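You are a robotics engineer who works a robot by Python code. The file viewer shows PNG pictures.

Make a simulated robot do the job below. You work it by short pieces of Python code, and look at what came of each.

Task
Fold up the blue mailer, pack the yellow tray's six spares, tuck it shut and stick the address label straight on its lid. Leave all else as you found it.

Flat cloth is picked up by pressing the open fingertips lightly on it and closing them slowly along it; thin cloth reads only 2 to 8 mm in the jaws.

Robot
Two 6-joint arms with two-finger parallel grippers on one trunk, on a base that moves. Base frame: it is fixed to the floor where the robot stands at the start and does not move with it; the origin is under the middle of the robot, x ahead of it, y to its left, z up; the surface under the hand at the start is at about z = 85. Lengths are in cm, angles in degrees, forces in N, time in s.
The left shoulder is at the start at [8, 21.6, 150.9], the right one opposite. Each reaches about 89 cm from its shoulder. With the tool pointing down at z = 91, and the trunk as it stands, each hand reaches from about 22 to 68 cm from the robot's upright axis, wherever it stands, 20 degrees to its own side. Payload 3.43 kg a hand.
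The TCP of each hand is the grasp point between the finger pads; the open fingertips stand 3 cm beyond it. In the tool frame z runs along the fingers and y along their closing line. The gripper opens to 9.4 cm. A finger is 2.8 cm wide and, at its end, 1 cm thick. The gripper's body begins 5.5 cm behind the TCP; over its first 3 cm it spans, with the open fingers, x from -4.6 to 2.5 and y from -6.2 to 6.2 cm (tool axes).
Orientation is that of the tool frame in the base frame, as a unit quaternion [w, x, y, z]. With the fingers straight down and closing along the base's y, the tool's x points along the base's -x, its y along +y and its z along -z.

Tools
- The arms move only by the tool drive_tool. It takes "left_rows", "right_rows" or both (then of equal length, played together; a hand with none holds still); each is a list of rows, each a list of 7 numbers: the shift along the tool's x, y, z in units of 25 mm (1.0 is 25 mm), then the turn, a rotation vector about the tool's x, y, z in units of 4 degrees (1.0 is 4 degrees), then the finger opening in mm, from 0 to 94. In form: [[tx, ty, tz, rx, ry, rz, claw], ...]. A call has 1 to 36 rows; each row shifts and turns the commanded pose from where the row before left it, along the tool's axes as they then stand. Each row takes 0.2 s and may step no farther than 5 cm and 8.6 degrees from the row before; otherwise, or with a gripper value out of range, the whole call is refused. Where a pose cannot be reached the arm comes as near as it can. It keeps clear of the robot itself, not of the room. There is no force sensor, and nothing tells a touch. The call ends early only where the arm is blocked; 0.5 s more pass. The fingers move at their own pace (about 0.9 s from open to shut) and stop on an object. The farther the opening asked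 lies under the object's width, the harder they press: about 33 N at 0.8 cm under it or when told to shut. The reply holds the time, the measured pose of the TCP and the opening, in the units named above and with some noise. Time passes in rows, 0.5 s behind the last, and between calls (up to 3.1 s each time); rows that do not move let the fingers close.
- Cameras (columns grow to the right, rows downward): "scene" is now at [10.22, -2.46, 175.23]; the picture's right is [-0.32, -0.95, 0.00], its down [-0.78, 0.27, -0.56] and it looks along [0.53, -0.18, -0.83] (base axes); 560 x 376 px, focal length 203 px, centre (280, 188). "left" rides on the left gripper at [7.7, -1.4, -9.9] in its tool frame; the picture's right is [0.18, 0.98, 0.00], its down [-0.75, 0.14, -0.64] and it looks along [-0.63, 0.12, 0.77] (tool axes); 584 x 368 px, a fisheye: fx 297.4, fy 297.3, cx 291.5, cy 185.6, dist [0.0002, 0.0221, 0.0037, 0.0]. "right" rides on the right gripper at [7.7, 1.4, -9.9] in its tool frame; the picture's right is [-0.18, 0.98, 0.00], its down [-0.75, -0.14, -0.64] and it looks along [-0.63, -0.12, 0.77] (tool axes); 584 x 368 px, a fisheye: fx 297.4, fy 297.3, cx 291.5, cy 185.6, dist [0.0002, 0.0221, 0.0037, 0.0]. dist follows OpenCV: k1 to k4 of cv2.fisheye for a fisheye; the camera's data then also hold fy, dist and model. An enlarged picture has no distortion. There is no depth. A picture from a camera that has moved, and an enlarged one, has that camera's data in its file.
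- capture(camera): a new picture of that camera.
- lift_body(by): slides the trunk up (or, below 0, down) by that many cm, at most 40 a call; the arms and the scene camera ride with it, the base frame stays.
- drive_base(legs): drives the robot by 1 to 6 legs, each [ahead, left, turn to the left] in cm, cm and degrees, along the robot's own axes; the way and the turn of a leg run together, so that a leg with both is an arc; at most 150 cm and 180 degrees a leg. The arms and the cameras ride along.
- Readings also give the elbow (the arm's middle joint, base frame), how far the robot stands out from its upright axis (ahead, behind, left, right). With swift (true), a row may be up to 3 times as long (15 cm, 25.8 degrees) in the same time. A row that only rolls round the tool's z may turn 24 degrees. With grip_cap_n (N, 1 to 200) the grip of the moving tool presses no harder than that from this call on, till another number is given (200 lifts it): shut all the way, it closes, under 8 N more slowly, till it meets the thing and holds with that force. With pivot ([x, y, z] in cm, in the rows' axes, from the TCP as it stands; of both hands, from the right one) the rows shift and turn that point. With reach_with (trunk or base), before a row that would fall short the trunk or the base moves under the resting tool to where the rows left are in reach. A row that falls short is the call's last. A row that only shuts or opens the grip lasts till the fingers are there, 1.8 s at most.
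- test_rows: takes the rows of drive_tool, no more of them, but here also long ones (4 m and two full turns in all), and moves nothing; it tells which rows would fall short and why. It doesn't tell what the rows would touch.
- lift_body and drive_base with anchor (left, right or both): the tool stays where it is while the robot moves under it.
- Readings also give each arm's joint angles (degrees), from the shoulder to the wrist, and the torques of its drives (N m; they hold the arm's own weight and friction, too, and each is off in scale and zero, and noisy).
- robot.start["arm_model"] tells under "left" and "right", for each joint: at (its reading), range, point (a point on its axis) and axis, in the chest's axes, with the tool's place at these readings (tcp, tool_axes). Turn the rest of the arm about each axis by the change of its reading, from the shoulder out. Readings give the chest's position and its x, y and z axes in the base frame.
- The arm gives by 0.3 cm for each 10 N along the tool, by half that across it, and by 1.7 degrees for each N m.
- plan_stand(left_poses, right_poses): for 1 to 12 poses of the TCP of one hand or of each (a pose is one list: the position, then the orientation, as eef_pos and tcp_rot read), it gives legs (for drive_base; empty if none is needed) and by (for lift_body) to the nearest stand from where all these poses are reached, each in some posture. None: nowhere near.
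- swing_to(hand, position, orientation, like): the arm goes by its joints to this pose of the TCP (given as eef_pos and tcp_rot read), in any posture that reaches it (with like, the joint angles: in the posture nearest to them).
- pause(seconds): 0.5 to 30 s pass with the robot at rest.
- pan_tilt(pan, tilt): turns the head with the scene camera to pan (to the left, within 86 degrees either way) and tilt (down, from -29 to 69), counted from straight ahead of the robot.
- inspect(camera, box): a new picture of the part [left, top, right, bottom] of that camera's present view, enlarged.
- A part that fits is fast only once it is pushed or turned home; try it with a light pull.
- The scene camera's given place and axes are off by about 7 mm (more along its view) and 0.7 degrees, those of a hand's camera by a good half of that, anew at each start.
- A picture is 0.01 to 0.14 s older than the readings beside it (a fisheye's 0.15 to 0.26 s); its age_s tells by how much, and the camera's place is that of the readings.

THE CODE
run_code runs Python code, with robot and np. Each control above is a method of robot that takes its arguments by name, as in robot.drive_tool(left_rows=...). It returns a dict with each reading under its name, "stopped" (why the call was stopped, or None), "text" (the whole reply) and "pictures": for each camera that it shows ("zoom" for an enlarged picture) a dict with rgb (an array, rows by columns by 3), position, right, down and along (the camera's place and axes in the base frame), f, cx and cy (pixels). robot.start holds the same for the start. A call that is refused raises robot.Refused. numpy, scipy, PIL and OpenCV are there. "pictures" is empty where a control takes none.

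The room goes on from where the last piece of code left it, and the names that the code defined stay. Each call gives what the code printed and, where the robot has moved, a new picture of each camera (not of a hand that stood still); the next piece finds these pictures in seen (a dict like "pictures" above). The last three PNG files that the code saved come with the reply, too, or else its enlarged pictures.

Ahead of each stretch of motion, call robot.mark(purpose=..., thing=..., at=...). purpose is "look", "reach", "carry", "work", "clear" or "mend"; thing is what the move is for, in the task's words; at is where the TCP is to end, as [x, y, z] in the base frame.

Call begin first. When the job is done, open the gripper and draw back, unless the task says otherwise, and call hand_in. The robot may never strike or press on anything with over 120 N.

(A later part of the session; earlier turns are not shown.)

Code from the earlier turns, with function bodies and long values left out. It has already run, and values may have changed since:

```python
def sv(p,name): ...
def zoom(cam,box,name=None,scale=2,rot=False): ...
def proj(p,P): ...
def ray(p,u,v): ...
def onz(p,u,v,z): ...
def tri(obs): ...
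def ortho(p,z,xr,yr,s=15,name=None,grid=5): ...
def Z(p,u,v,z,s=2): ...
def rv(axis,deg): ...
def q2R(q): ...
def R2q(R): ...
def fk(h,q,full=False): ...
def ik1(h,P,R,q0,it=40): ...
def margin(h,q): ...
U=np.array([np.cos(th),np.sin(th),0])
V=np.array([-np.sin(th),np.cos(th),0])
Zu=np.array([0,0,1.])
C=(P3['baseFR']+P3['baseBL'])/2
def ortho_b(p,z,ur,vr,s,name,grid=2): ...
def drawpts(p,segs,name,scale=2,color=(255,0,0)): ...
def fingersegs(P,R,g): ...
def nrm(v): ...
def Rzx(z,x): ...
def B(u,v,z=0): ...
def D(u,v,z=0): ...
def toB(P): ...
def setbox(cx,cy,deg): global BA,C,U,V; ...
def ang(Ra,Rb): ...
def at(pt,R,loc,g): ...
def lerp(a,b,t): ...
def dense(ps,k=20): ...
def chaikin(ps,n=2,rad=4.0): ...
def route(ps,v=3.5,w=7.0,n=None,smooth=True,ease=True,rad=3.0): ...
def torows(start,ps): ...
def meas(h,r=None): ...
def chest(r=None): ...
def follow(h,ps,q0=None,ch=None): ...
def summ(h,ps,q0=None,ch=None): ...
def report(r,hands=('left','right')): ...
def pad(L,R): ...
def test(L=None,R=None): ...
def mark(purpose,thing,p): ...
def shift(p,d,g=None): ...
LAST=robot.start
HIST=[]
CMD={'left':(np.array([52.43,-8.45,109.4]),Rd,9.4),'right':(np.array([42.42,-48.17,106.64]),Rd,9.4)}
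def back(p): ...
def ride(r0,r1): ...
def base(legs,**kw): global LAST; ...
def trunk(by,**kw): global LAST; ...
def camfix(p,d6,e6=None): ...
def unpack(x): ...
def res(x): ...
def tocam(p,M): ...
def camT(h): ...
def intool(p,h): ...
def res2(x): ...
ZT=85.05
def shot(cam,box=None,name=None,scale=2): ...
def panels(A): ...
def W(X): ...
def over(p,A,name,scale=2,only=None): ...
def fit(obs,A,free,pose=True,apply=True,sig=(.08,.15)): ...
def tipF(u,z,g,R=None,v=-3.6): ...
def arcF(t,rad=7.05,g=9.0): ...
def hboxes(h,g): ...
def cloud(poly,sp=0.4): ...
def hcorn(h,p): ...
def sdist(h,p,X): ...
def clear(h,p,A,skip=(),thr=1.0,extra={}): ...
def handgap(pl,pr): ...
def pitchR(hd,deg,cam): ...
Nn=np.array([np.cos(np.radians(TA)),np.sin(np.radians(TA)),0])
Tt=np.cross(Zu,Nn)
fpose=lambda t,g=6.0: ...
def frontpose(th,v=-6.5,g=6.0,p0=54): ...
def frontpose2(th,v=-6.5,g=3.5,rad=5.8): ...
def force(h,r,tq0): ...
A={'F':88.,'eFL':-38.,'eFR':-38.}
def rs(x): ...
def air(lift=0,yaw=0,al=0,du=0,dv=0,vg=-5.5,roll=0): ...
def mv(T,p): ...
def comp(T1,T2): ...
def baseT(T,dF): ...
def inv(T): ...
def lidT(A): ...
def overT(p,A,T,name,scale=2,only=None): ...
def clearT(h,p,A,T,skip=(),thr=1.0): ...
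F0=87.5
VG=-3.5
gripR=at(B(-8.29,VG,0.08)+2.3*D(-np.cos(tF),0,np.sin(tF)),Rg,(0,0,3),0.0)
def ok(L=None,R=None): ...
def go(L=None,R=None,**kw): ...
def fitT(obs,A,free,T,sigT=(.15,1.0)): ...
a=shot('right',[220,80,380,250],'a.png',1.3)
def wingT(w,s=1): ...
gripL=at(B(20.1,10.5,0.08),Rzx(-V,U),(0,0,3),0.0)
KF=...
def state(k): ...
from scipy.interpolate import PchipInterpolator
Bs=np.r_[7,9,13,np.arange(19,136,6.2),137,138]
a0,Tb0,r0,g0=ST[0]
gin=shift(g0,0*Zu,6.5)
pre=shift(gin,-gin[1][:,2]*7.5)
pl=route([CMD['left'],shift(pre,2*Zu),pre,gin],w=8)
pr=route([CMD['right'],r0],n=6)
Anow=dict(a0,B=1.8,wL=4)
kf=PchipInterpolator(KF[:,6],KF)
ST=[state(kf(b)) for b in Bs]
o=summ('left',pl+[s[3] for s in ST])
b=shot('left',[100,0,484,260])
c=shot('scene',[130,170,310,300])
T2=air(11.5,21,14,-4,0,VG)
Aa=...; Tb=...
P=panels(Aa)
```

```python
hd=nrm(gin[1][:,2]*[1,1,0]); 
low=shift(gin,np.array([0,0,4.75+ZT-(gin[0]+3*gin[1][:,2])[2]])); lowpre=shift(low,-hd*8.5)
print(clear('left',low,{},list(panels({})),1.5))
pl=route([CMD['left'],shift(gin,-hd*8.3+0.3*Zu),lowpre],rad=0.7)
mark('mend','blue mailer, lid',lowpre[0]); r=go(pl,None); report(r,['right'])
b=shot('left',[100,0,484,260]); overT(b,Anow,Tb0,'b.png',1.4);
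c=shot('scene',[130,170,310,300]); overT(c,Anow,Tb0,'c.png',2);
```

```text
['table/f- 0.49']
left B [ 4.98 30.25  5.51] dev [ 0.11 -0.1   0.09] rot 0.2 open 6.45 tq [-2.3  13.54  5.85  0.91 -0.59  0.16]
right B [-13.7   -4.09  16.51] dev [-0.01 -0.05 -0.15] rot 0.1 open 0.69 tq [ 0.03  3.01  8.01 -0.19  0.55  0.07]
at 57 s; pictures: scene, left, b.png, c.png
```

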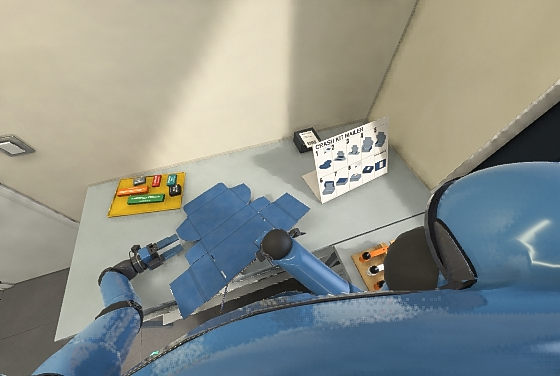

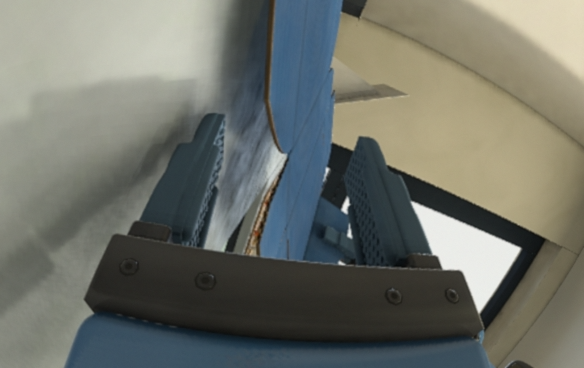

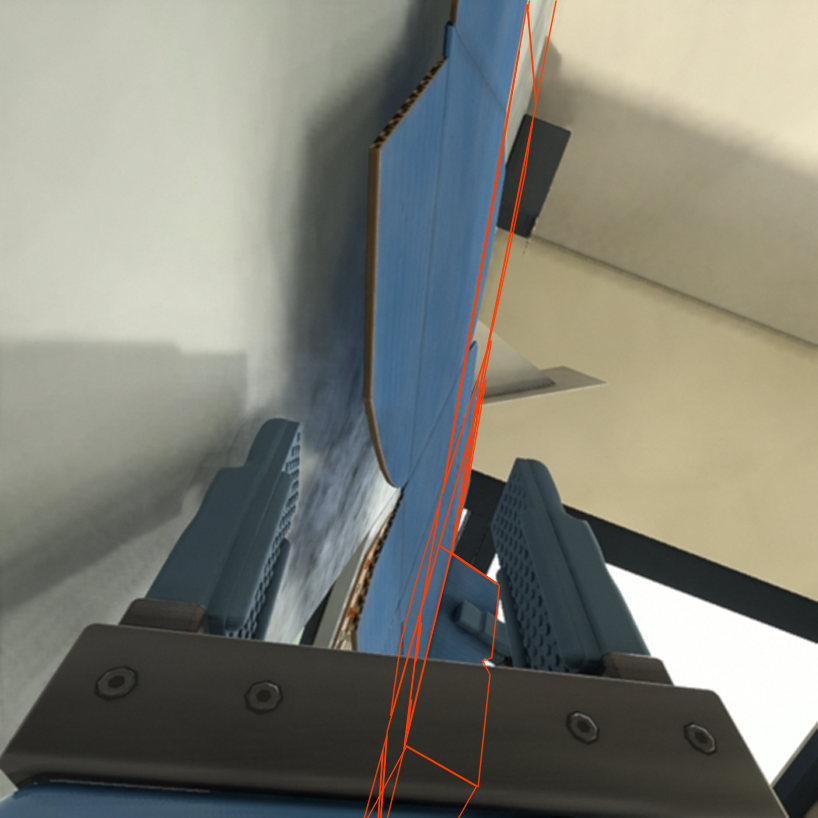

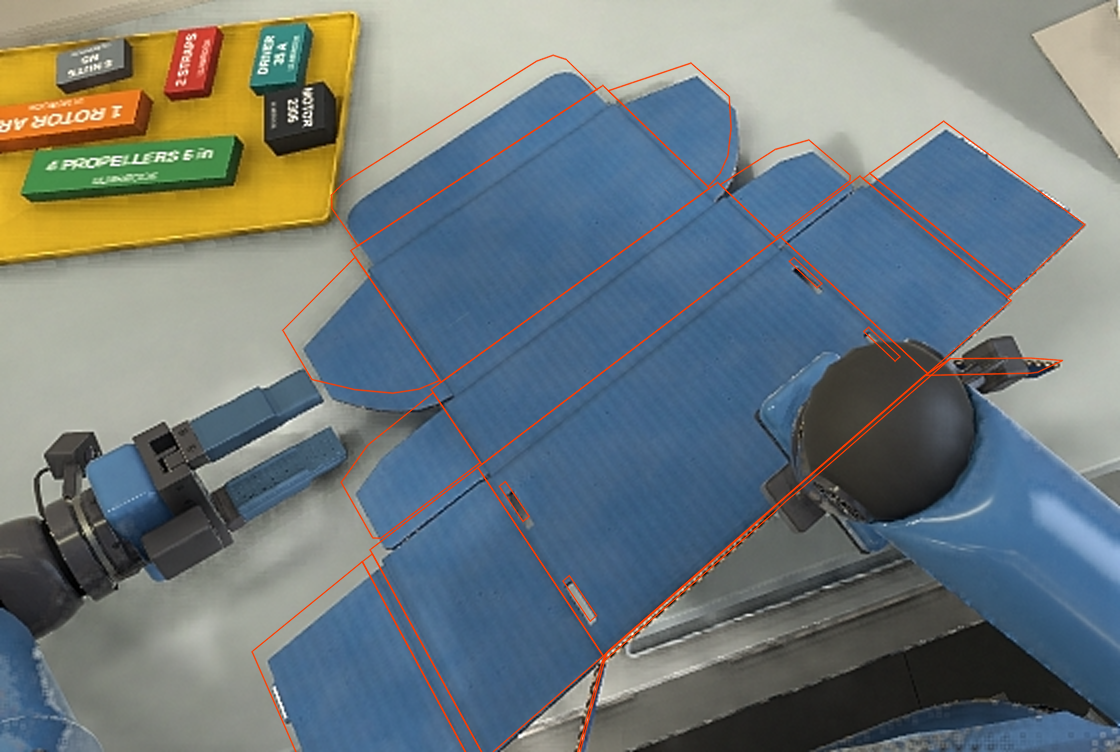

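```python
Aa,Tb=fitT([(c,2,[('iL',2,269,661),('iR',1,1084,225),('iR',2,946,130),('base',3,782,245),('base',2,489,476),('base',1,604,657),('D',0,716,201),('D',3,451,397),('D',1,609,103),('D',2,367,271),('wR',5,697,76),('wR',4,736,109),('wL',5,303,349),('eBL',3,356,496),('eBR',3,811,152),('T',5,348,212)]),
 (b,1.4,[('wL',4,372,398),('wL',5,379,150),('D',2,453,25),('D',3,402,487),('F',1,498,586)])],dict(A,F=55,B=5),['F','B','D','T','oL','oR','wL','wR'],T2)
KF[0]=[11.5,21,-4,0,14,Aa['F']-F0+14,Aa['B'],Aa['D'],12]; KF[1,7]=1; KF[1,5]=-8
kf=PchipInterpolator(KF[:,6],KF); Bs=np.r_[Aa['B'],Aa['B']+2.5,12,np.arange(18,136,6.2),137.5,138]; ST=[state(kf(b_)) for b_ in Bs]
g0=ST[0][3]; print('axis tip z',(g0[0]+3*g0[1][:,2])[2]-ZT)
gin=shift(g0,Zu*max(0,4.65+ZT-(g0[0]+3*g0[1][:,2])[2]),6.5)
pl=route([CMD['left'],gin],n=6); print([clearT('left',p,Aa,Tb,thr=1.0) for p in pl])
pl+=[lerp(gin,g0,0.5),g0,g0,g0,g0]
mark('reach','blue mailer, lid',g0[0]); r=go(pl,None,grip_cap_n=20); report(r,['right'])
b=shot('left',[100,0,484,260]); overT(b,ST[0][0],ST[0][1],'b.png',1.4);
```

```text
slip [-0.   -0.   -0.04 -0.82 -0.2  -0.09] {'F': 56.6, 'B': 0.8, 'D': 4.2, 'T': -1.3, 'oL': -1.1, 'oR': -0.7, 'wL': -0.0, 'wR': 1.5} maxres 7.8
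axis tip z 3.519590062559317
[['table/f- 0.47'], ['table/f- 0.43'], ['table/f- 0.38'], ['table/f- 0.34'], ['wL/f-u 0.88', 'table/f- 0.31'], ['eBL/dark 0.72', 'wL/f-u 0.79', 'table/f- 0.29']]
left B [ 7.29 22.26  4.26] dev [0.12 0.12 0.13] rot 0.3 open 2.21 tq [-2.28 13.44  5.72  0.95 -0.77  0.16]
right B [-13.68  -4.08  16.46] dev [ 0.02 -0.04 -0.2 ] rot 0.2 open 0.69 tq [ 0.21  2.67  8.4  -0.1   0.52 -0.07]
at 60 s; pictures: scene, left, b.png
```

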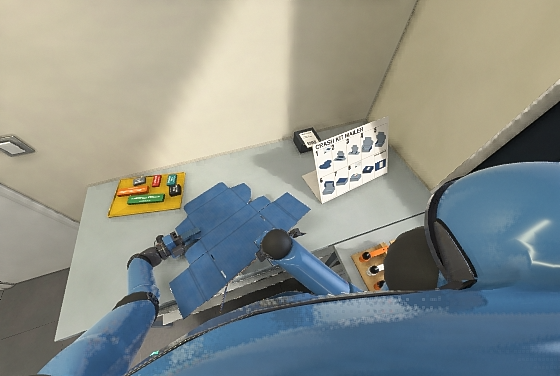

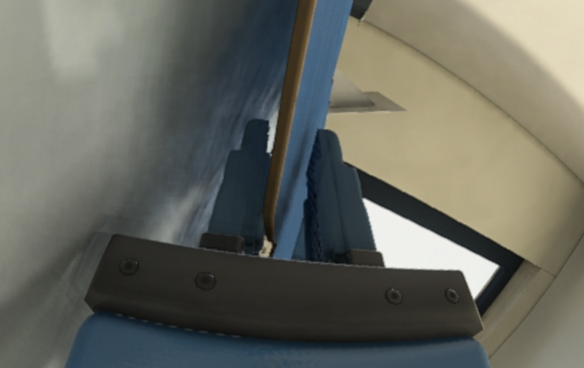

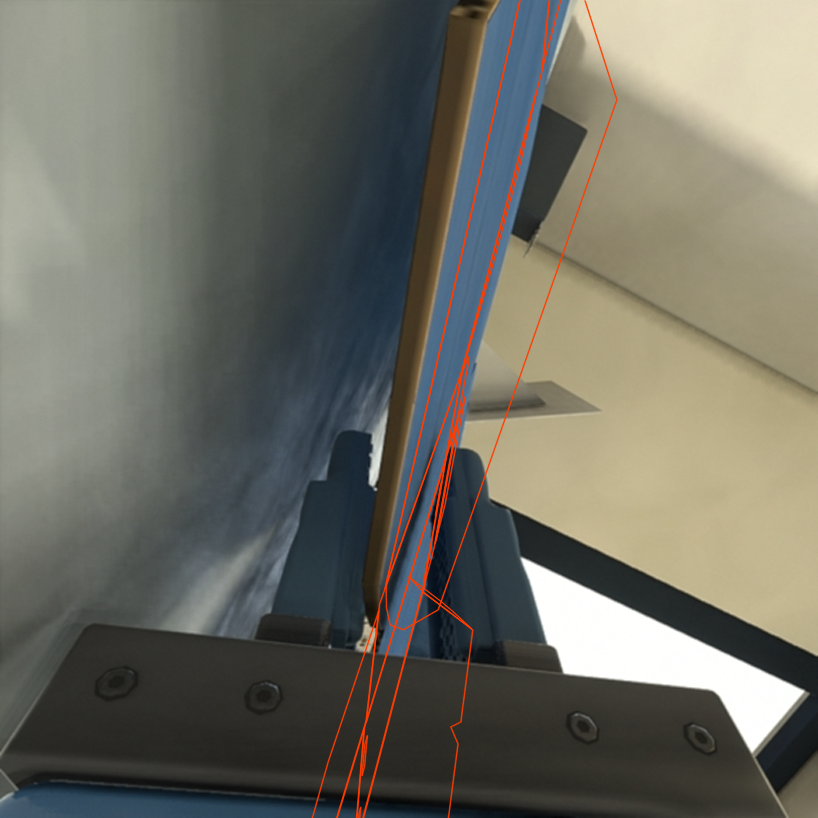

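```python
def wait(s=0.5,hands=('left','right')):
    global LAST
    r=robot.pause(seconds=s); LAST=r; HIST.append({k:v for k,v in r.items() if k!='pictures'}); report(r,hands); return r
r=wait(0.5); print(r['time'],HIST[-2]['time'])
```

```text
left B [ 7.08 22.09  4.2 ] dev [-0.09 -0.05  0.07] rot 0.2 open 0.69 tq [-2.28 13.31  6.55  0.84 -0.51  0.29]
right B [-13.7   -4.09  16.45] dev [-0.01 -0.05 -0.21] rot 0.2 open 0.69 tq [ 0.43  3.38  8.05 -0.13  0.6   0.01]
60.6 59.9
at 61 s; pictures: scene, left
```

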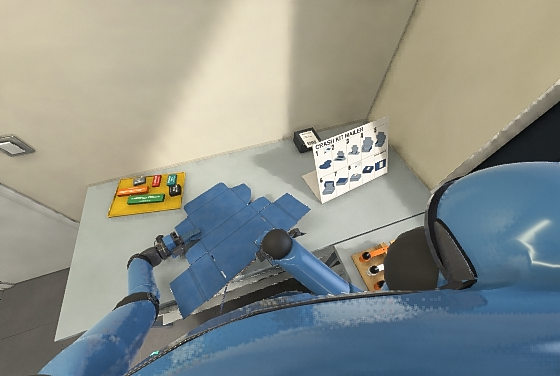

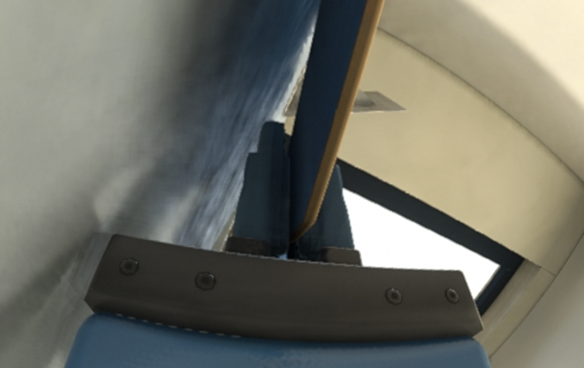

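```python
for s_ in ST[:6]:
    P=panels(s_[0]); X=W(P['T'][5])@s_[1][0].T+s_[1][1]; print(np.round(X-[0,0,ZT],1),end=' ')
print()
k=int(np.searchsorted(Bs,92)); print(Bs[k])
mark('work','blue mailer, back wall',ST[-1][3][0]); r=go([s_[3] for s_ in ST[1:k+1]],[s_[2] for s_ in ST[1:k+1]])
a_,Tb_=ST[k][:2]
a=shot('right',[0,0,400,260]); overT(a,a_,Tb_,'a.png',1.4);
c=shot('scene',[150,150,330,300]); overT(c,a_,Tb_,'c.png',2);
```

```text
[81.8 10.9 -0. ] [82.3 11.   1.5] [83.3 10.9  6.7] [83.4 10.6 10.3] [83.2 10.1 13.9] [82.4  9.5 17.3] 
92.39999999999999
left step too large 2.073186197540745 10.185069745162384 1
Traceback (most recent call last):
  File "code56", line 5, in <module>
    mark('work','blue mailer, back wall',ST[-1][3][0]); r=go([s_[3] for s_ in ST[1:k+1]],[s_[2] for s_ in ST[1:k+1]])
                                                          ~~^^^^^^^^^^^^^^^^^^^^^^^^^^^^^^^^^^^^^^^^^^^^^^^^^^^^^^^^^
  File "code47", line 14, in go
    if not ok(L,R): raise RuntimeError('not sent')
                    ^^^^^^^^^^^^^^^^^^^^^^^^^^^^^^
RuntimeError: not sent
at 61 s; pictures: none, as the robot has not moved
```

```python
def resample(ST,v=3.5,w=7.5):
    c=np.r_[0,np.cumsum([max(max(np.linalg.norm(a[i][0]-b[i][0])/v,ang(a[i][1],b[i][1])/w) for i in (2,3)) for a,b in zip(ST[:-1],ST[1:])])]
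    n=int(np.ceil(c[-1]+1.5)); wt=np.ones(n); wt[0]=wt[-1]=.4; wt[1]=wt[-2]=.85
    return [ST[min(len(ST)-1,int(np.searchsorted(c,x-1e-9)))] for x in np.cumsum(wt)/wt.sum()*c[-1]]
S_up=resample([state(kf(b_)) for b_ in np.arange(KF[0,6],95.01,0.25)])
mark('work','blue mailer, back wall',S_up[-1][3][0]); r=go([s_[3] for s_ in S_up],[s_[2] for s_ in S_up])
a_,Tb_=S_up[-1][:2]
a=shot('right',[0,0,400,260]); overT(a,a_,Tb_,'a.png',1.4);
c=shot('scene',[150,150,330,300]); overT(c,a_,Tb_,'c.png',2);
```

```text
left B [ 5.65 18.55 12.17] dev [0.01 0.32 0.32] rot 0.4 open 0.68 tq [-6.16  7.06  5.13  0.04 -0.73  0.14]
right B [-10.81   0.25   5.42] dev [-0.17 -0.15  0.37] rot 1.8 open 0.8 tq [-0.02  7.86  5.71 -0.77  2.62 -0.02]
at 64 s; pictures: scene, right, left, a.png, c.png
```

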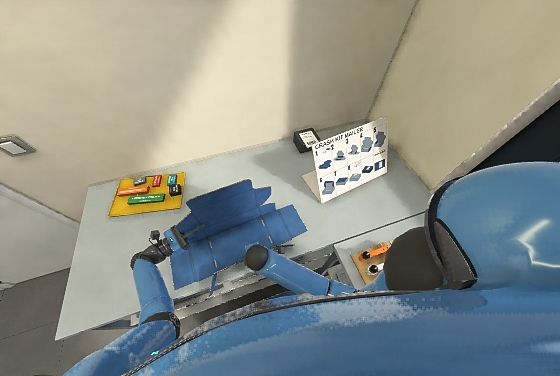

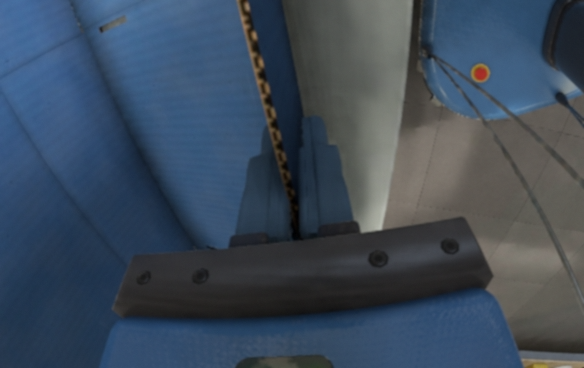

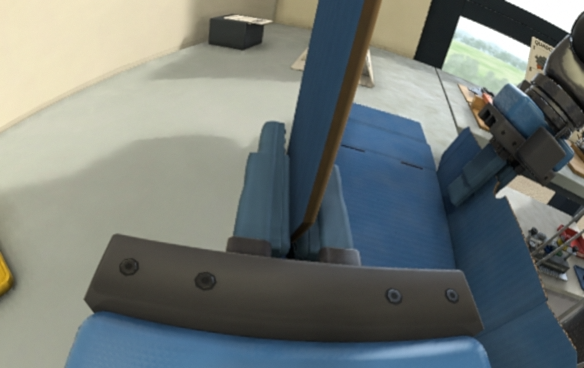

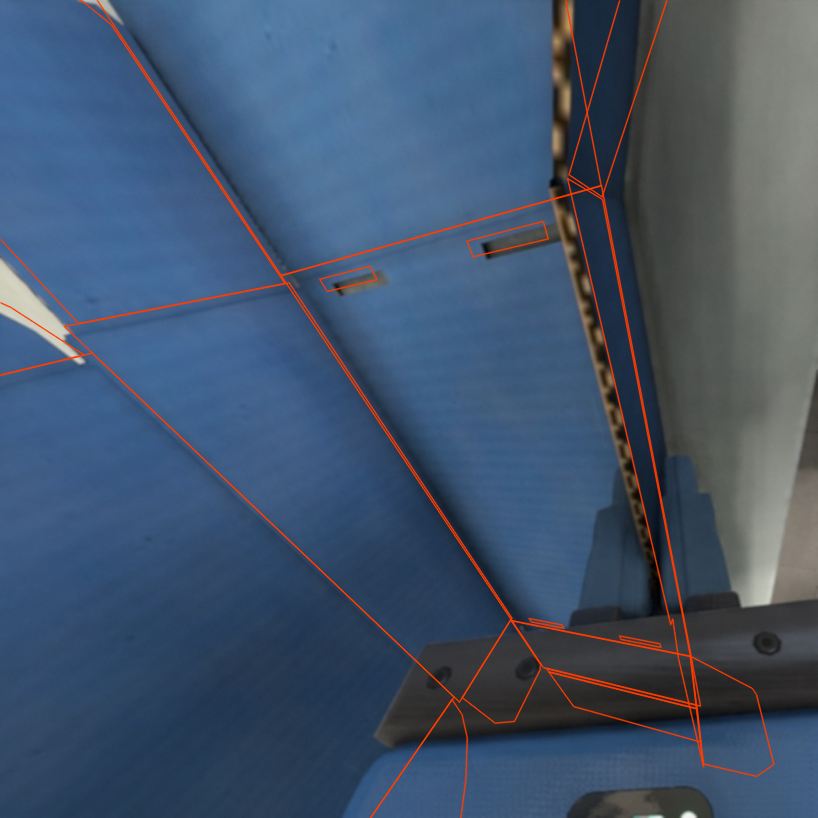

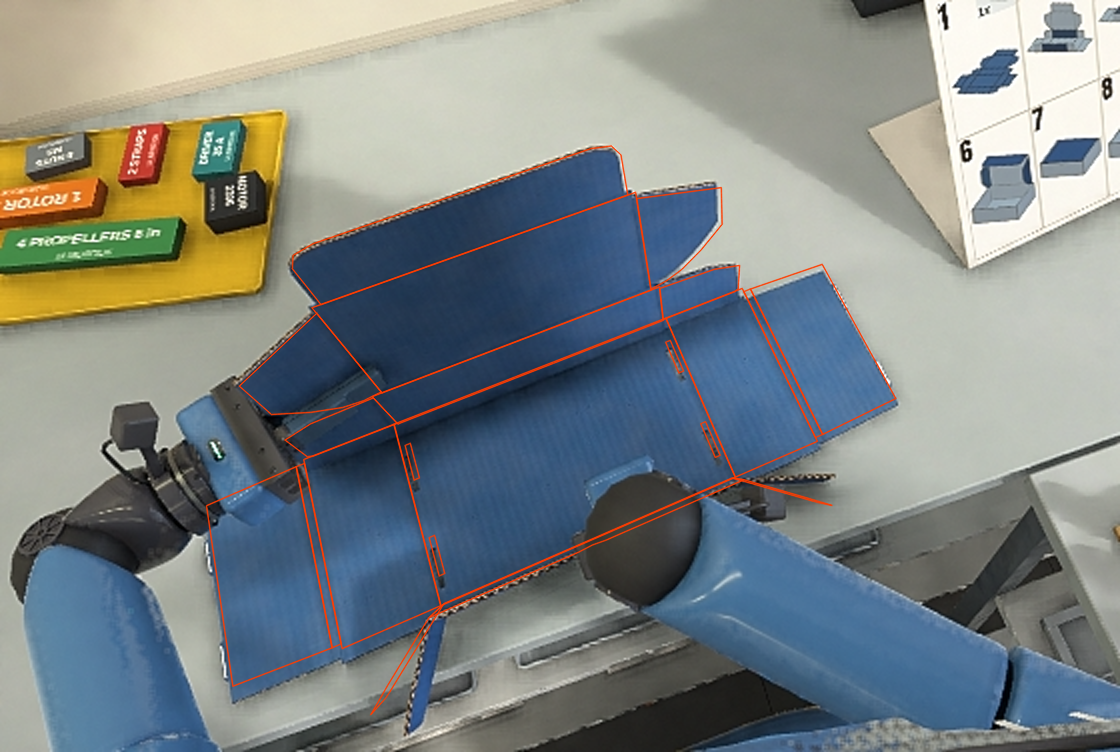

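```python
KF2=np.array([[0,3,-.5,4,18,0,95,-3,15],[2.4,2.5,-.4,4,18,0,98,-3.5,14],[3.3,0,0,4,22,0,118,-9,6],[3.4,0,0,4,26,0,138,-15,0]])
kf2=PchipInterpolator(KF2[:,6],KF2)
S2_=resample([state(kf2(b_)) for b_ in np.arange(95,138.01,0.1)],v=2.0,w=6)
mark('work','blue mailer, back wall',S2_[-1][3][0]); r=go([s_[3] for s_ in S2_],[s_[2] for s_ in S2_])
r=wait(3)
a_,Tb_=S2_[-1][:2]
a=shot('right',[0,0,400,260]); overT(a,a_,Tb_,'a.png',1.4);
b=shot('left',[200,0,584,300]); overT(b,a_,Tb_,'b.png',1.4);
c=shot('scene',[150,150,330,300]); overT(c,a_,Tb_,'c.png',2);
```

```text
left B [ 0.64 17.75 12.09] dev [0.33 0.25 0.03] rot 1.0 open 0.65 tq [-4.32  7.62  4.9   0.23 -1.12  0.43]
right B [-10.67   0.16   7.88] dev [ 0.15 -0.34 -0.26] rot 0.6 open 0.72 tq [-0.83  7.22 10.43 -0.97  1.91  0.15]
left B [ 0.64 17.74 12.06] dev [ 0.33  0.24 -0.  ] rot 0.8 open 0.65 tq [-3.91  8.38  5.05  0.37 -1.14  0.42]
right B [-10.68   0.17   7.86] dev [ 0.14 -0.33 -0.28] rot 0.6 open 0.72 tq [-0.24  7.44 10.19 -0.94  1.8   0.06]
at 69 s; pictures: scene, right, left, a.png, b.png, c.png
```

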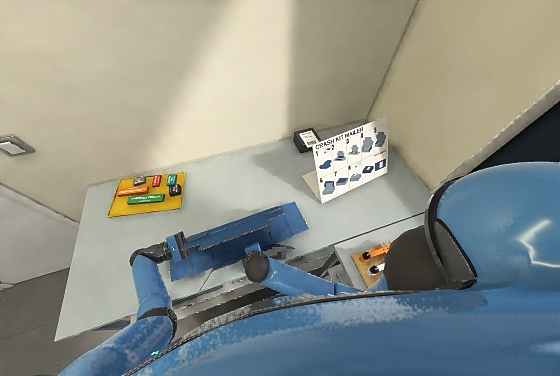

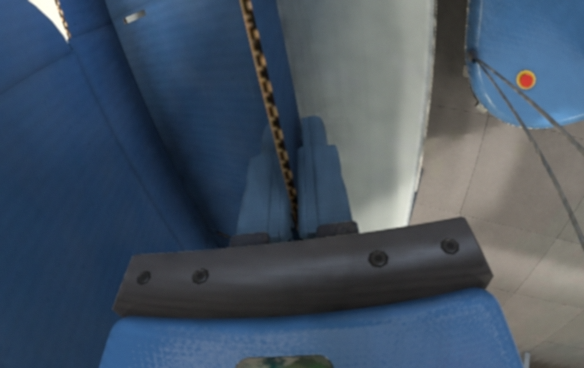

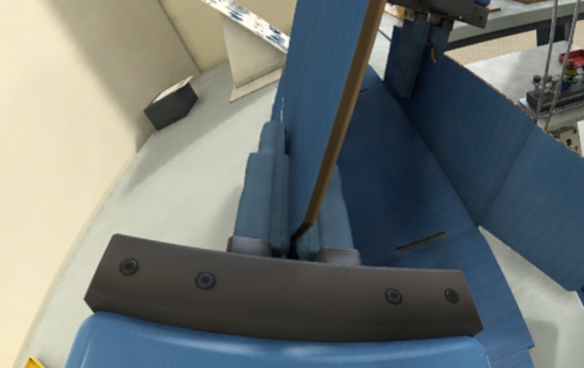

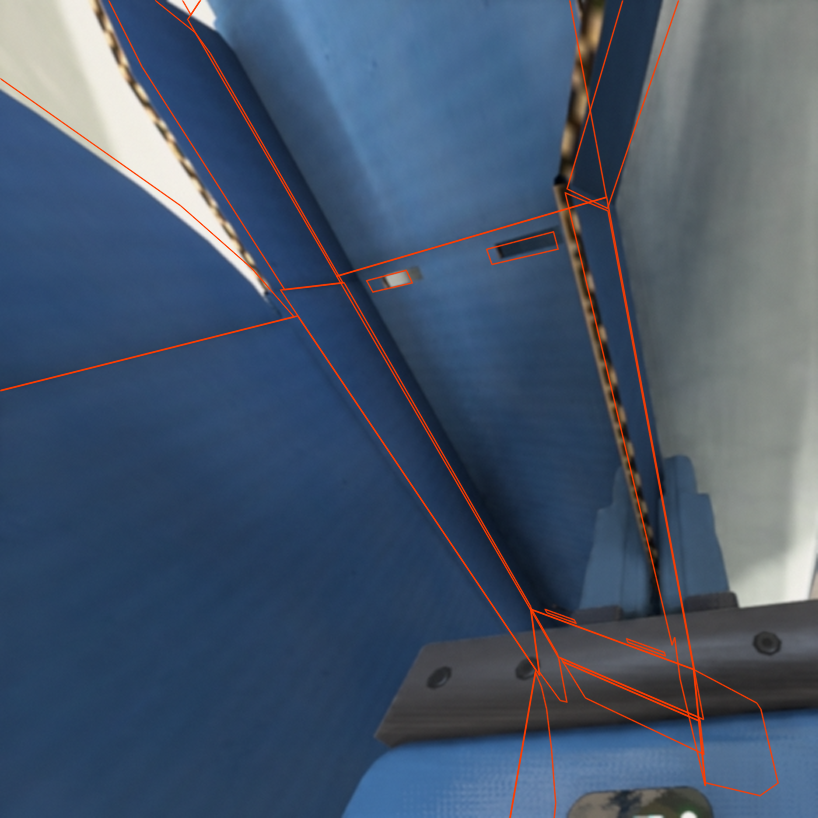

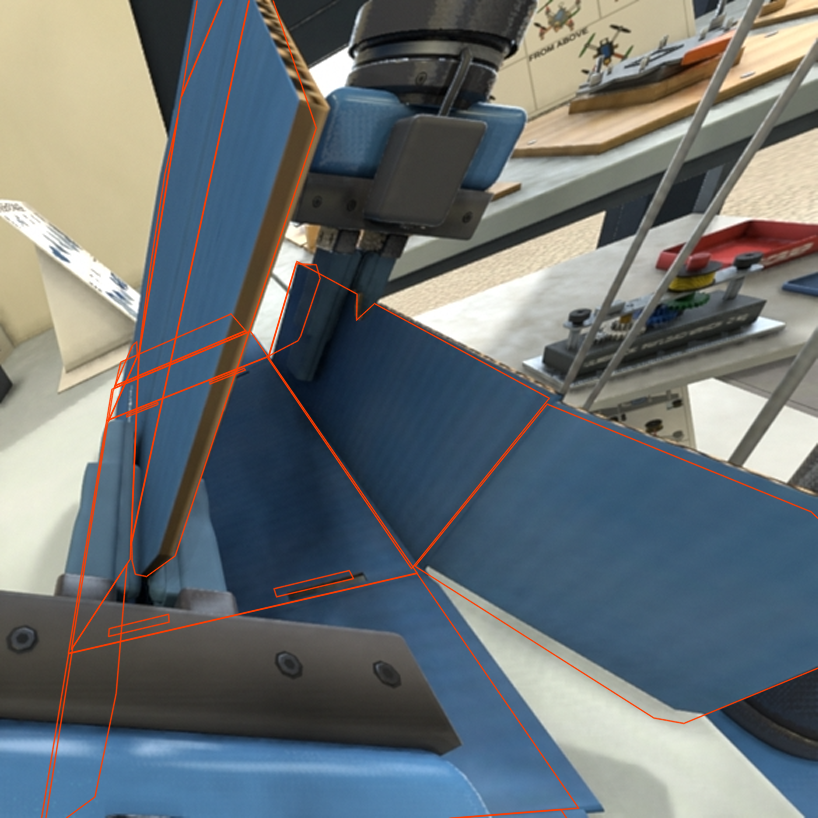

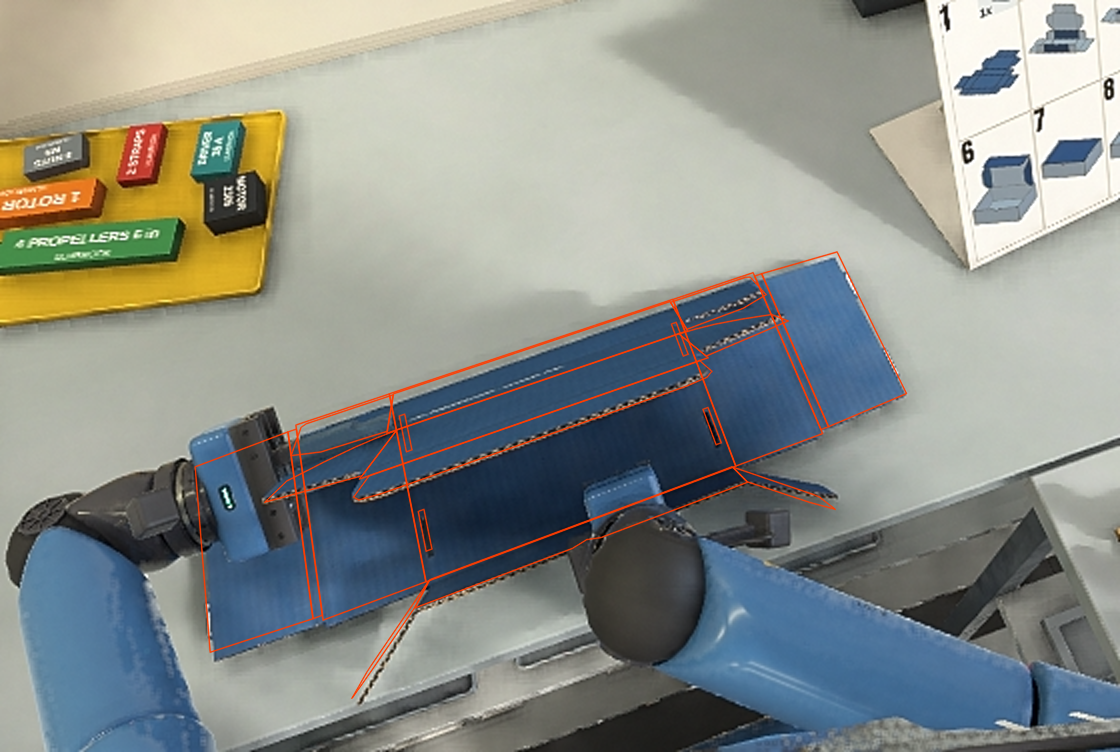

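```python
KF3=np.array([[0,0,0,4,0,0,90,-5,14],[1.0,0,0,4,0,0,93,-5,14],[2.8,0,0,4,8,0,105,-7,11],[3.4,0,0,4,26,0,138,-15,0]])
kf3=PchipInterpolator(KF3[:,6],KF3)
S3=resample([state(kf3(b_)) for b_ in np.arange(138,89.99,-0.1)],v=2.0,w=7)
pl=[s_[3] for s_ in S3]; pr=[s_[2] for s_ in S3]
pl+=[shift(pl[-1],-0.1*Zu)]; pr+=[pr[-1]]
mark('work','blue mailer, back wall',pl[-1][0]); r=go(pl,pr)
Told=air(0,0,0,0,4,VG); cnew=Told[0]@C+Told[1]; setbox(cnew[0],cnew[1],BA)
A.update(F=85,B=90,D=-5,wL=14)
ropen=shift(CMD['right'],D(-0.8,0,0.8),6.0)
mark('clear','blue mailer, front wall',ropen[0]); r=go(None,[shift(CMD['right'],0*Zu,2.5),shift(CMD['right'],D(-.3,0,.3),5),ropen]); report(r,['left'])
a=shot('right',[0,0,400,260]); over(a,A,'a.png',1.4);
b=shot('left',[200,0,584,300]); over(b,A,'b.png',1.4);
c=shot('scene',[150,150,330,300]); over(c,A,'c.png',2);
```

```text
left B [ 8.39 17.5  11.93] dev [0.17 0.05 0.12] rot 0.6 open 0.67 tq [-4.13 10.95  6.12  0.79 -0.76  0.19]
right B [-8.37  0.43  5.21] dev [ 0.15 -0.07 -0.16] rot 0.4 open 0.72 tq [-1.07  7.71  7.12  0.32  0.78 -0.21]
right B [-9.2  -3.74  5.99] dev [ 0.12 -0.24 -0.18] rot 0.4 open 6.03 tq [-0.36  6.94  8.19 -0.11  0.2   0.06]
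left B [ 8.36 13.43 11.96] dev [ 0.14 -0.02  0.15] rot 0.7 open 0.65 tq [-2.38 13.4   6.07  0.66 -0.12  0.01]
at 73 s; pictures: scene, right, left, a.png, b.png, c.png
```

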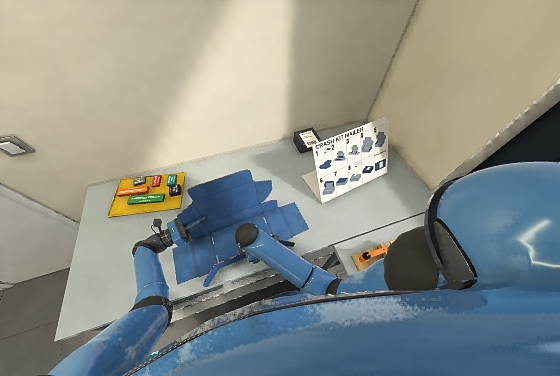

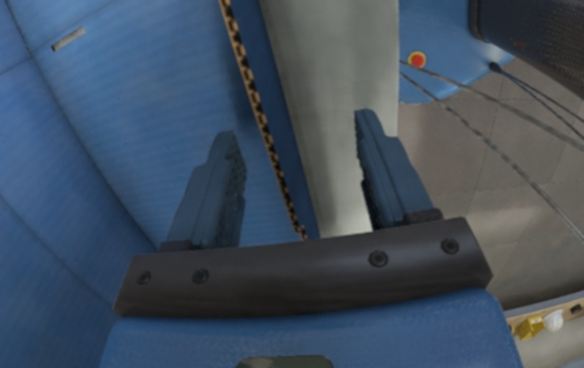

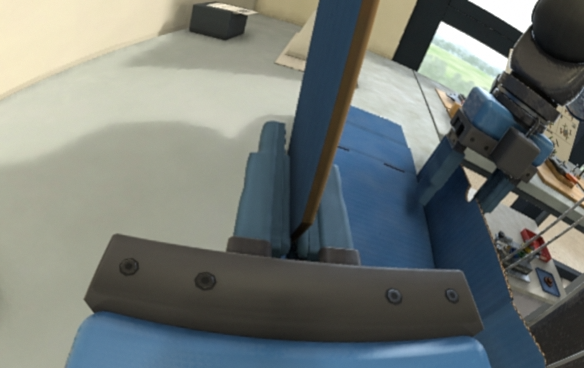

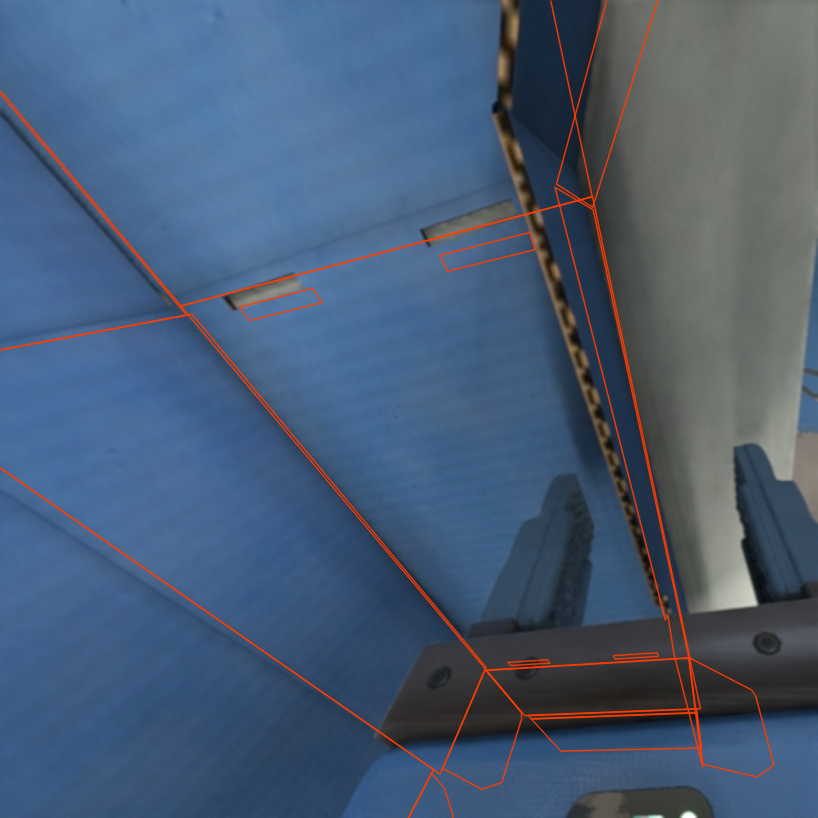

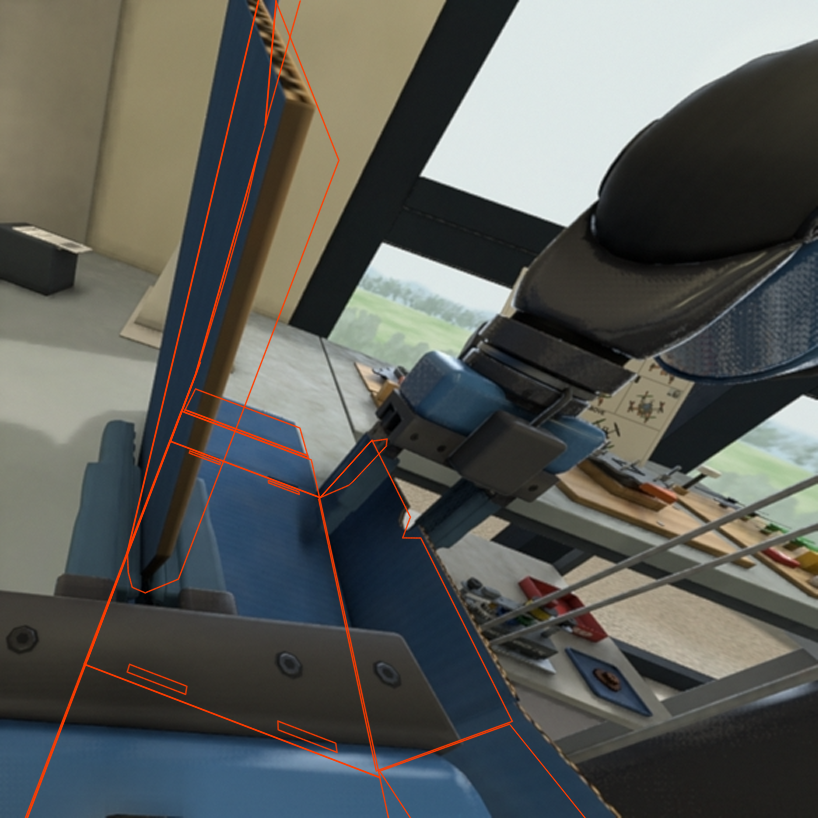

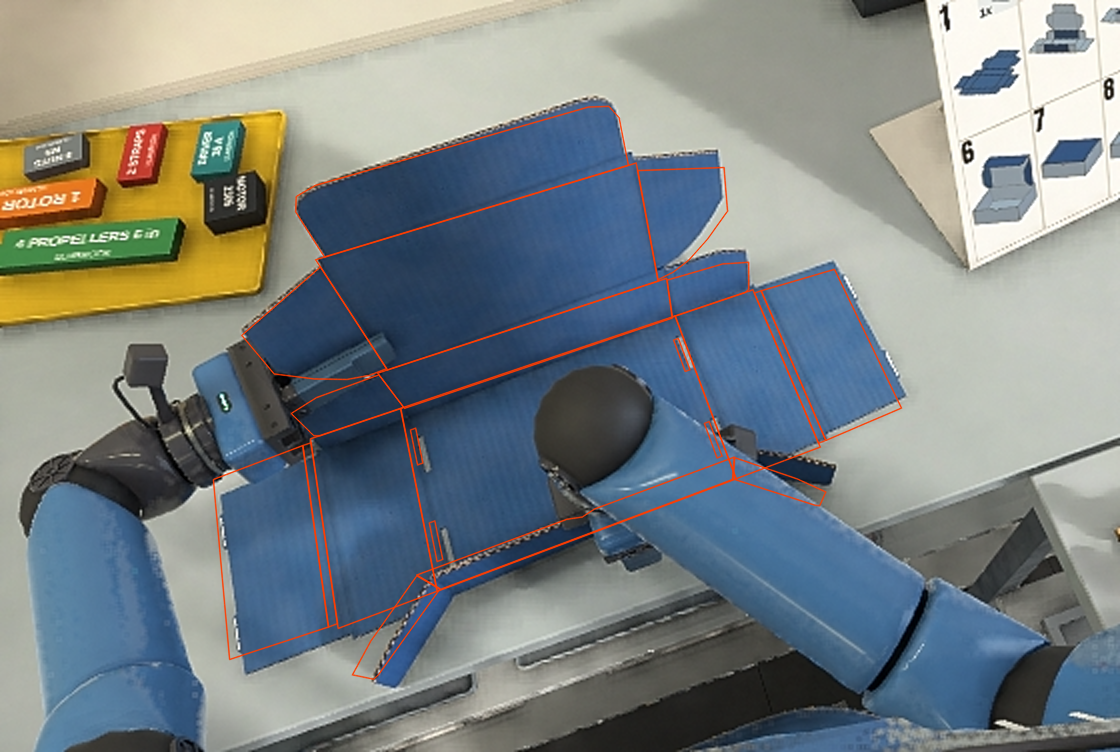

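```python
A.update(eFR=-25,eFL=-42,wR=-5)
s=fit([(a,1.4,[('slotR-1',0,428,246),('slotR-1',3,420,230),('slotR1',1,234,309),('slotR1',0,302,290),('F',1,494,113)]),
 (c,2,[('iL',1,246,672),('iL',2,221,494),('iR',1,905,396),('iR',2,834,263),('F',6,447,592),('F',5,429,578),('eFL',3,373,679),('eFR',3,836,467),('D',1,633,156),('D',2,317,259),('wR',5,717,153),('eBR',3,745,252),('D',0,660,276)])],A,['F','B','D','eFL','eFR','wR','eBR'])
print(C@Nn,C@Tt,BA); report(LAST); over(a,A,'a.png',1.4);
```

```text
pose [53.12 -7.63 -6.72] moved [-0.21 -0.63  2.08] +- [0.13 0.1  0.27] {'F': (87.2, 0.6), 'B': (88.0, 2.2), 'D': (-4.7, 3.3), 'eFL': (-40.2, 1.9), 'eFR': (-30.6, 1.9), 'wR': (-5.0, 2.7), 'eBR': (-3.6, 2.5)} maxres 2.8
53.60807841329241 2.46138956215694 -6.724768439613273
left B [ 8.98 13.76 11.96] dev [ 0.14 -0.02  0.15] rot 0.7 open 0.65 tq [-2.38 13.4   6.07  0.66 -0.12  0.01]
right B [-9.19 -2.76  5.99] dev [ 0.12 -0.25 -0.18] rot 0.4 open 6.03 tq [-0.36  6.94  8.19 -0.11  0.2   0.06]
at 73 s; pictures: a.png
```

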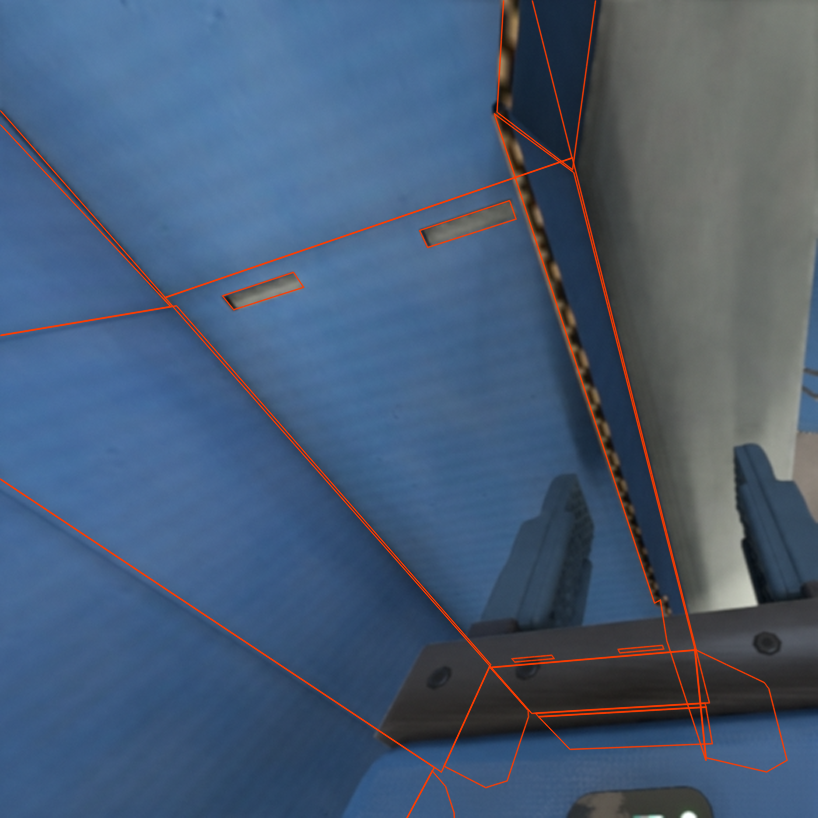

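```python
touchlib=r'''
def earframe(A,m,s):
    """root point, direction to the tip, up direction, outer normal of ear m ('F'/'B'), side s"""
    P=W(panels(A)['e'+m+('L' if s>0 else 'R')]); up=nrm(P[1]-P[0]); d=nrm(P[5]-P[0]); n=np.cross(d,up)*(s if m=='B' else -s)
    return P[0]-up*0.21+n*0.08,d,up,n
def touch(h,p,X,dirn,parts,gap=0.1,lo=-2.5,hi=4):
    f=lambda t:min(v for k,v in sdist(h,shift(p,dirn*t),X).items() if k in parts)
    ts=np.arange(hi,lo,-0.05)
    for t in ts:
        if f(t)<gap: return shift(p,dirn*t)
    return p
'''
open('touchlib.py','w').write(touchlib); exec(touchlib)
for m in 'FB':
    for s_ in (1,-1): print(m,s_,[np.round([x@U,x@V,x[2]],2) for x in earframe(dict(A,eFL=0,eFR=0,eBL=0,eBR=0),m,s_)[1:]])
def frontear(h,phi,s,Rh,z=2.0):
    a=dict(A); key='eF'+('L' if s>0 else 'R'); a[key]=phi; o,d,up,n=earframe(a,'F',s)
    sg=-1 if Rh[:,1]@U<0 else 1; parts=('f-','f-u') if sg<0 else ('f+','f+u')
    rho=np.interp(phi,[-40,100,170],[5.4,5.4,5.2]); pt=o+rho*d; pt[2]=ZT+z
    p=at(pt+1.2*n,Rh,(0,sg*.75,3),0); p=touch(h,p,W(cloud(panels(a)[key],0.25)),nrm(n*[1,1,0]),parts)
    padu=toB(p[0]+3*Rh[:,2])[0]
    g=float(np.interp(phi,[10,75],[0.8,1])) if phi<=10 else min(9.2,max(0.8,min(padu+8.29+np.interp(phi,[120,165],[1.3,0.45]),np.interp(phi,[10,70],[0.8,9.2]))))
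    return (p[0]-Rh[:,1]*sg*g/2,Rh,g),a
Rv=pitchR(U,88,-V)
phis=[-36,-20,0,20,40,60,78,94,108,122,135,147,158,166,170]
FE=[frontear('right',f_,-1,Rv) for f_ in phis]
for f_,(p,a_) in zip(phis,FE): print(f_,toB(p[0]),round(p[2],1),clear('right',p,a_,thr=0.6))
```

```text
F 1 [array([-0.,  1.,  0.]), array([-0.05,  0.  ,  1.  ]), array([-1.  , -0.  , -0.05])]
F -1 [array([ 0., -1.,  0.]), array([-0.05, -0.  ,  1.  ]), array([-1.  , -0.  , -0.05])]
B 1 [array([-0.,  1.,  0.]), array([ 0.04, -0.  ,  1.  ]), array([ 1.  ,  0.  , -0.04])]
B -1 [array([ 0., -1.,  0.]), array([ 0.04, -0.  ,  1.  ]), array([ 1.  ,  0.  , -0.04])]
-36 [-14.01 -15.98   4.91] 0.8 ['eFR/f-u 0.06']
-20 [-12.66 -17.16   4.9 ] 0.8 ['eFR/f-u 0.07']
0 [-10.44 -17.95   4.9 ] 0.8 ['eFR/f-u 0.06']
20 [ -9.13 -18.09   4.9 ] 1.1 ['eFR/f-u 0.08']
40 [ -8.32 -17.75   4.88] 2.8 ['eFR/f-u 0.06']
60 [ -7.52 -16.77   4.87] 4.3 ['eFR/f-u 0.08']
78 [ -6.95 -15.29   4.86] 5.5 ['eFR/f-u 0.08']
94 [ -6.67 -13.72   4.87] 6.0 ['eFR/f-u 0.09']
108 [ -6.62 -12.41   4.88] 6.2 ['eFR/f-u 0.06']
122 [ -6.72 -11.08   4.9 ] 5.9 ['eFR/f-u 0.09']
135 [-6.88 -9.86  4.93] 5.1 ['eFR/f-u 0.09']
147 [-7.19 -8.84  4.95] 4.0 ['eFR/f-u 0.07']
158 [-7.55 -8.13  4.98] 2.9 ['F/f+u 0.48', 'eFR/f-u 0.10']
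166 [-7.9  -7.72  5.  ] 1.9 ['F/f+u 0.35', 'eFR/f- 0.06']
170 [-8.13 -7.58  5.01] 1.4 ['F/f+u 0.35', 'eFR/f- 0.05']
at 73 s; pictures: none, as the robot has not moved
```

```python
p0=shift(FE[0][0],D(-0.5,-0.3,0))
up1=shift(CMD['right'],Zu*5.8,4); up2=shift(p0,Zu*7)
pr=route([CMD['right'],up1,up2,p0],rad=1.5)
print([clear('right',p,A,thr=0.5) for p in pr])
pl=route([CMD['left'],shift(CMD['left'],-0.15*Zu)],n=3)
mark('reach','blue mailer, front right ear',p0[0]); r=go(pl,pr,grip_cap_n=200)
mark('work','blue mailer, front right ear',FE[-1][0][0]); r=go(None,[p for p,_ in FE[1:]]+[FE[-1][0]]*2,grip_cap_n=10); report(r,['left'])
a=shot('right',[60,0,460,260]); over(a,FE[-1][1],'a.png',1.4);
```

```text
[[], [], [], [], [], [], [], [], []]
left B [ 9.03 13.79 11.95] dev [0.19 0.   0.29] rot 0.8 open 0.65 tq [-2.28 11.12  4.7  -0.14 -0.02  0.  ]
right B [-14.55 -16.53   4.99] dev [-0.05 -0.25  0.08] rot 0.4 open 0.83 tq [-0.45  1.78  8.37 -0.13  0.17  0.06]
right B [-8.11 -7.48  5.01] dev [0.02 0.09 0.  ] rot 0.3 open 3.68 tq [-0.19  6.25  8.18 -0.14  0.06 -0.06]
left B [ 9.02 13.93 11.94] dev [0.18 0.14 0.28] rot 0.6 open 0.64 tq [-3.31  9.59  4.78 -0.31 -0.02  0.09]
at 80 s; pictures: scene, right, a.png
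```

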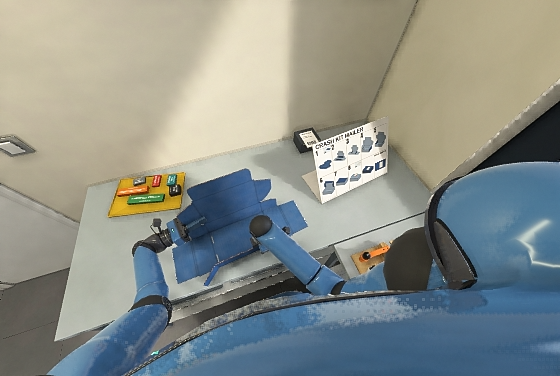

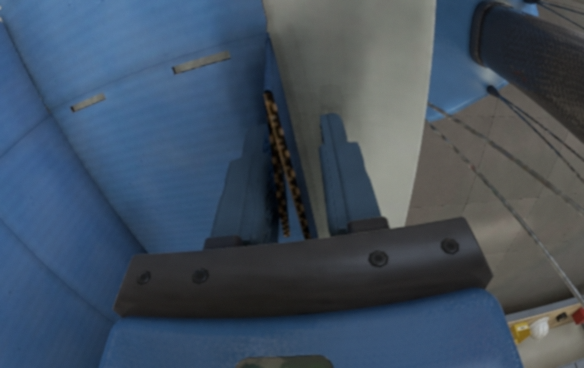

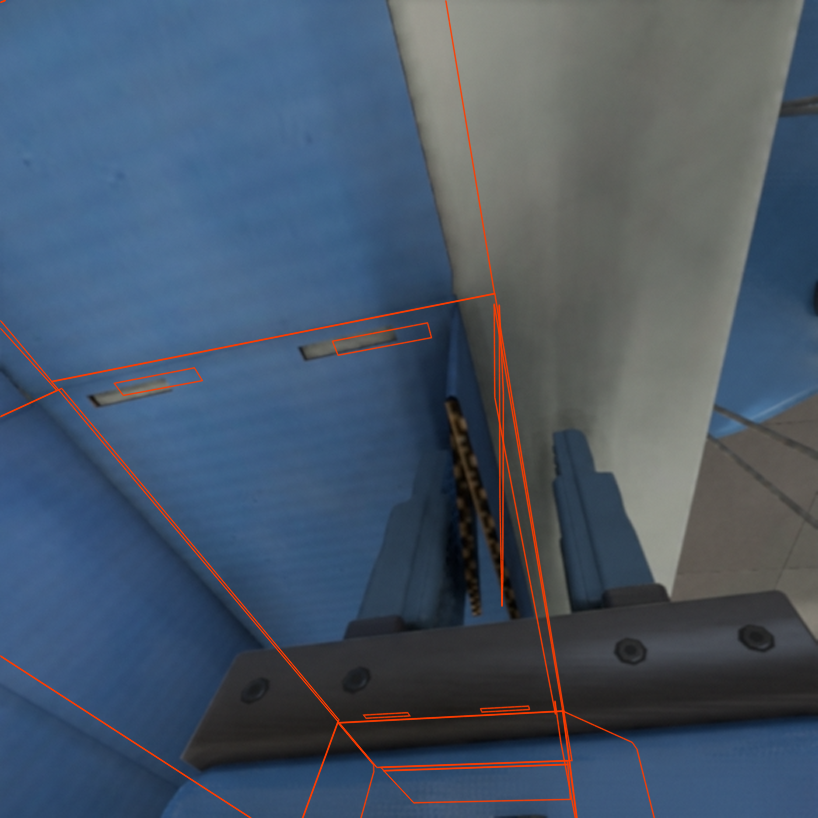

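```python
q1=(B(-6.6,-9,4.9),Rv,6.0); q2=(B(-5.6,-13,4.9),Rv,8.0); q3=(B(-5.0,-19,5.5),pitchR(nrm(U*.3+V),78,-V),7.0); q4=(B(1,-23,12),pitchR(V,62,-V),4.0)
pr=route([CMD['right'],q1,q2,q3,q4],v=3,rad=1.5)
mark('clear','blue mailer, front right ear',q4[0]); r=go(None,pr,grip_cap_n=200)
A['eFR']=80
a=shot('right',[60,0,520,260]); over(a,A,'a.png',1.4);
c=shot('scene',[150,150,330,300]); over(c,A,'c.png',2);
```

```text
right B [  0.95 -23.16  12.07] dev [-0.05 -0.16  0.07] rot 0.3 open 3.97 tq [ 0.25 10.15  7.83  0.64  0.14 -0.02]
at 83 s; pictures: scene, right, a.png, c.png
```

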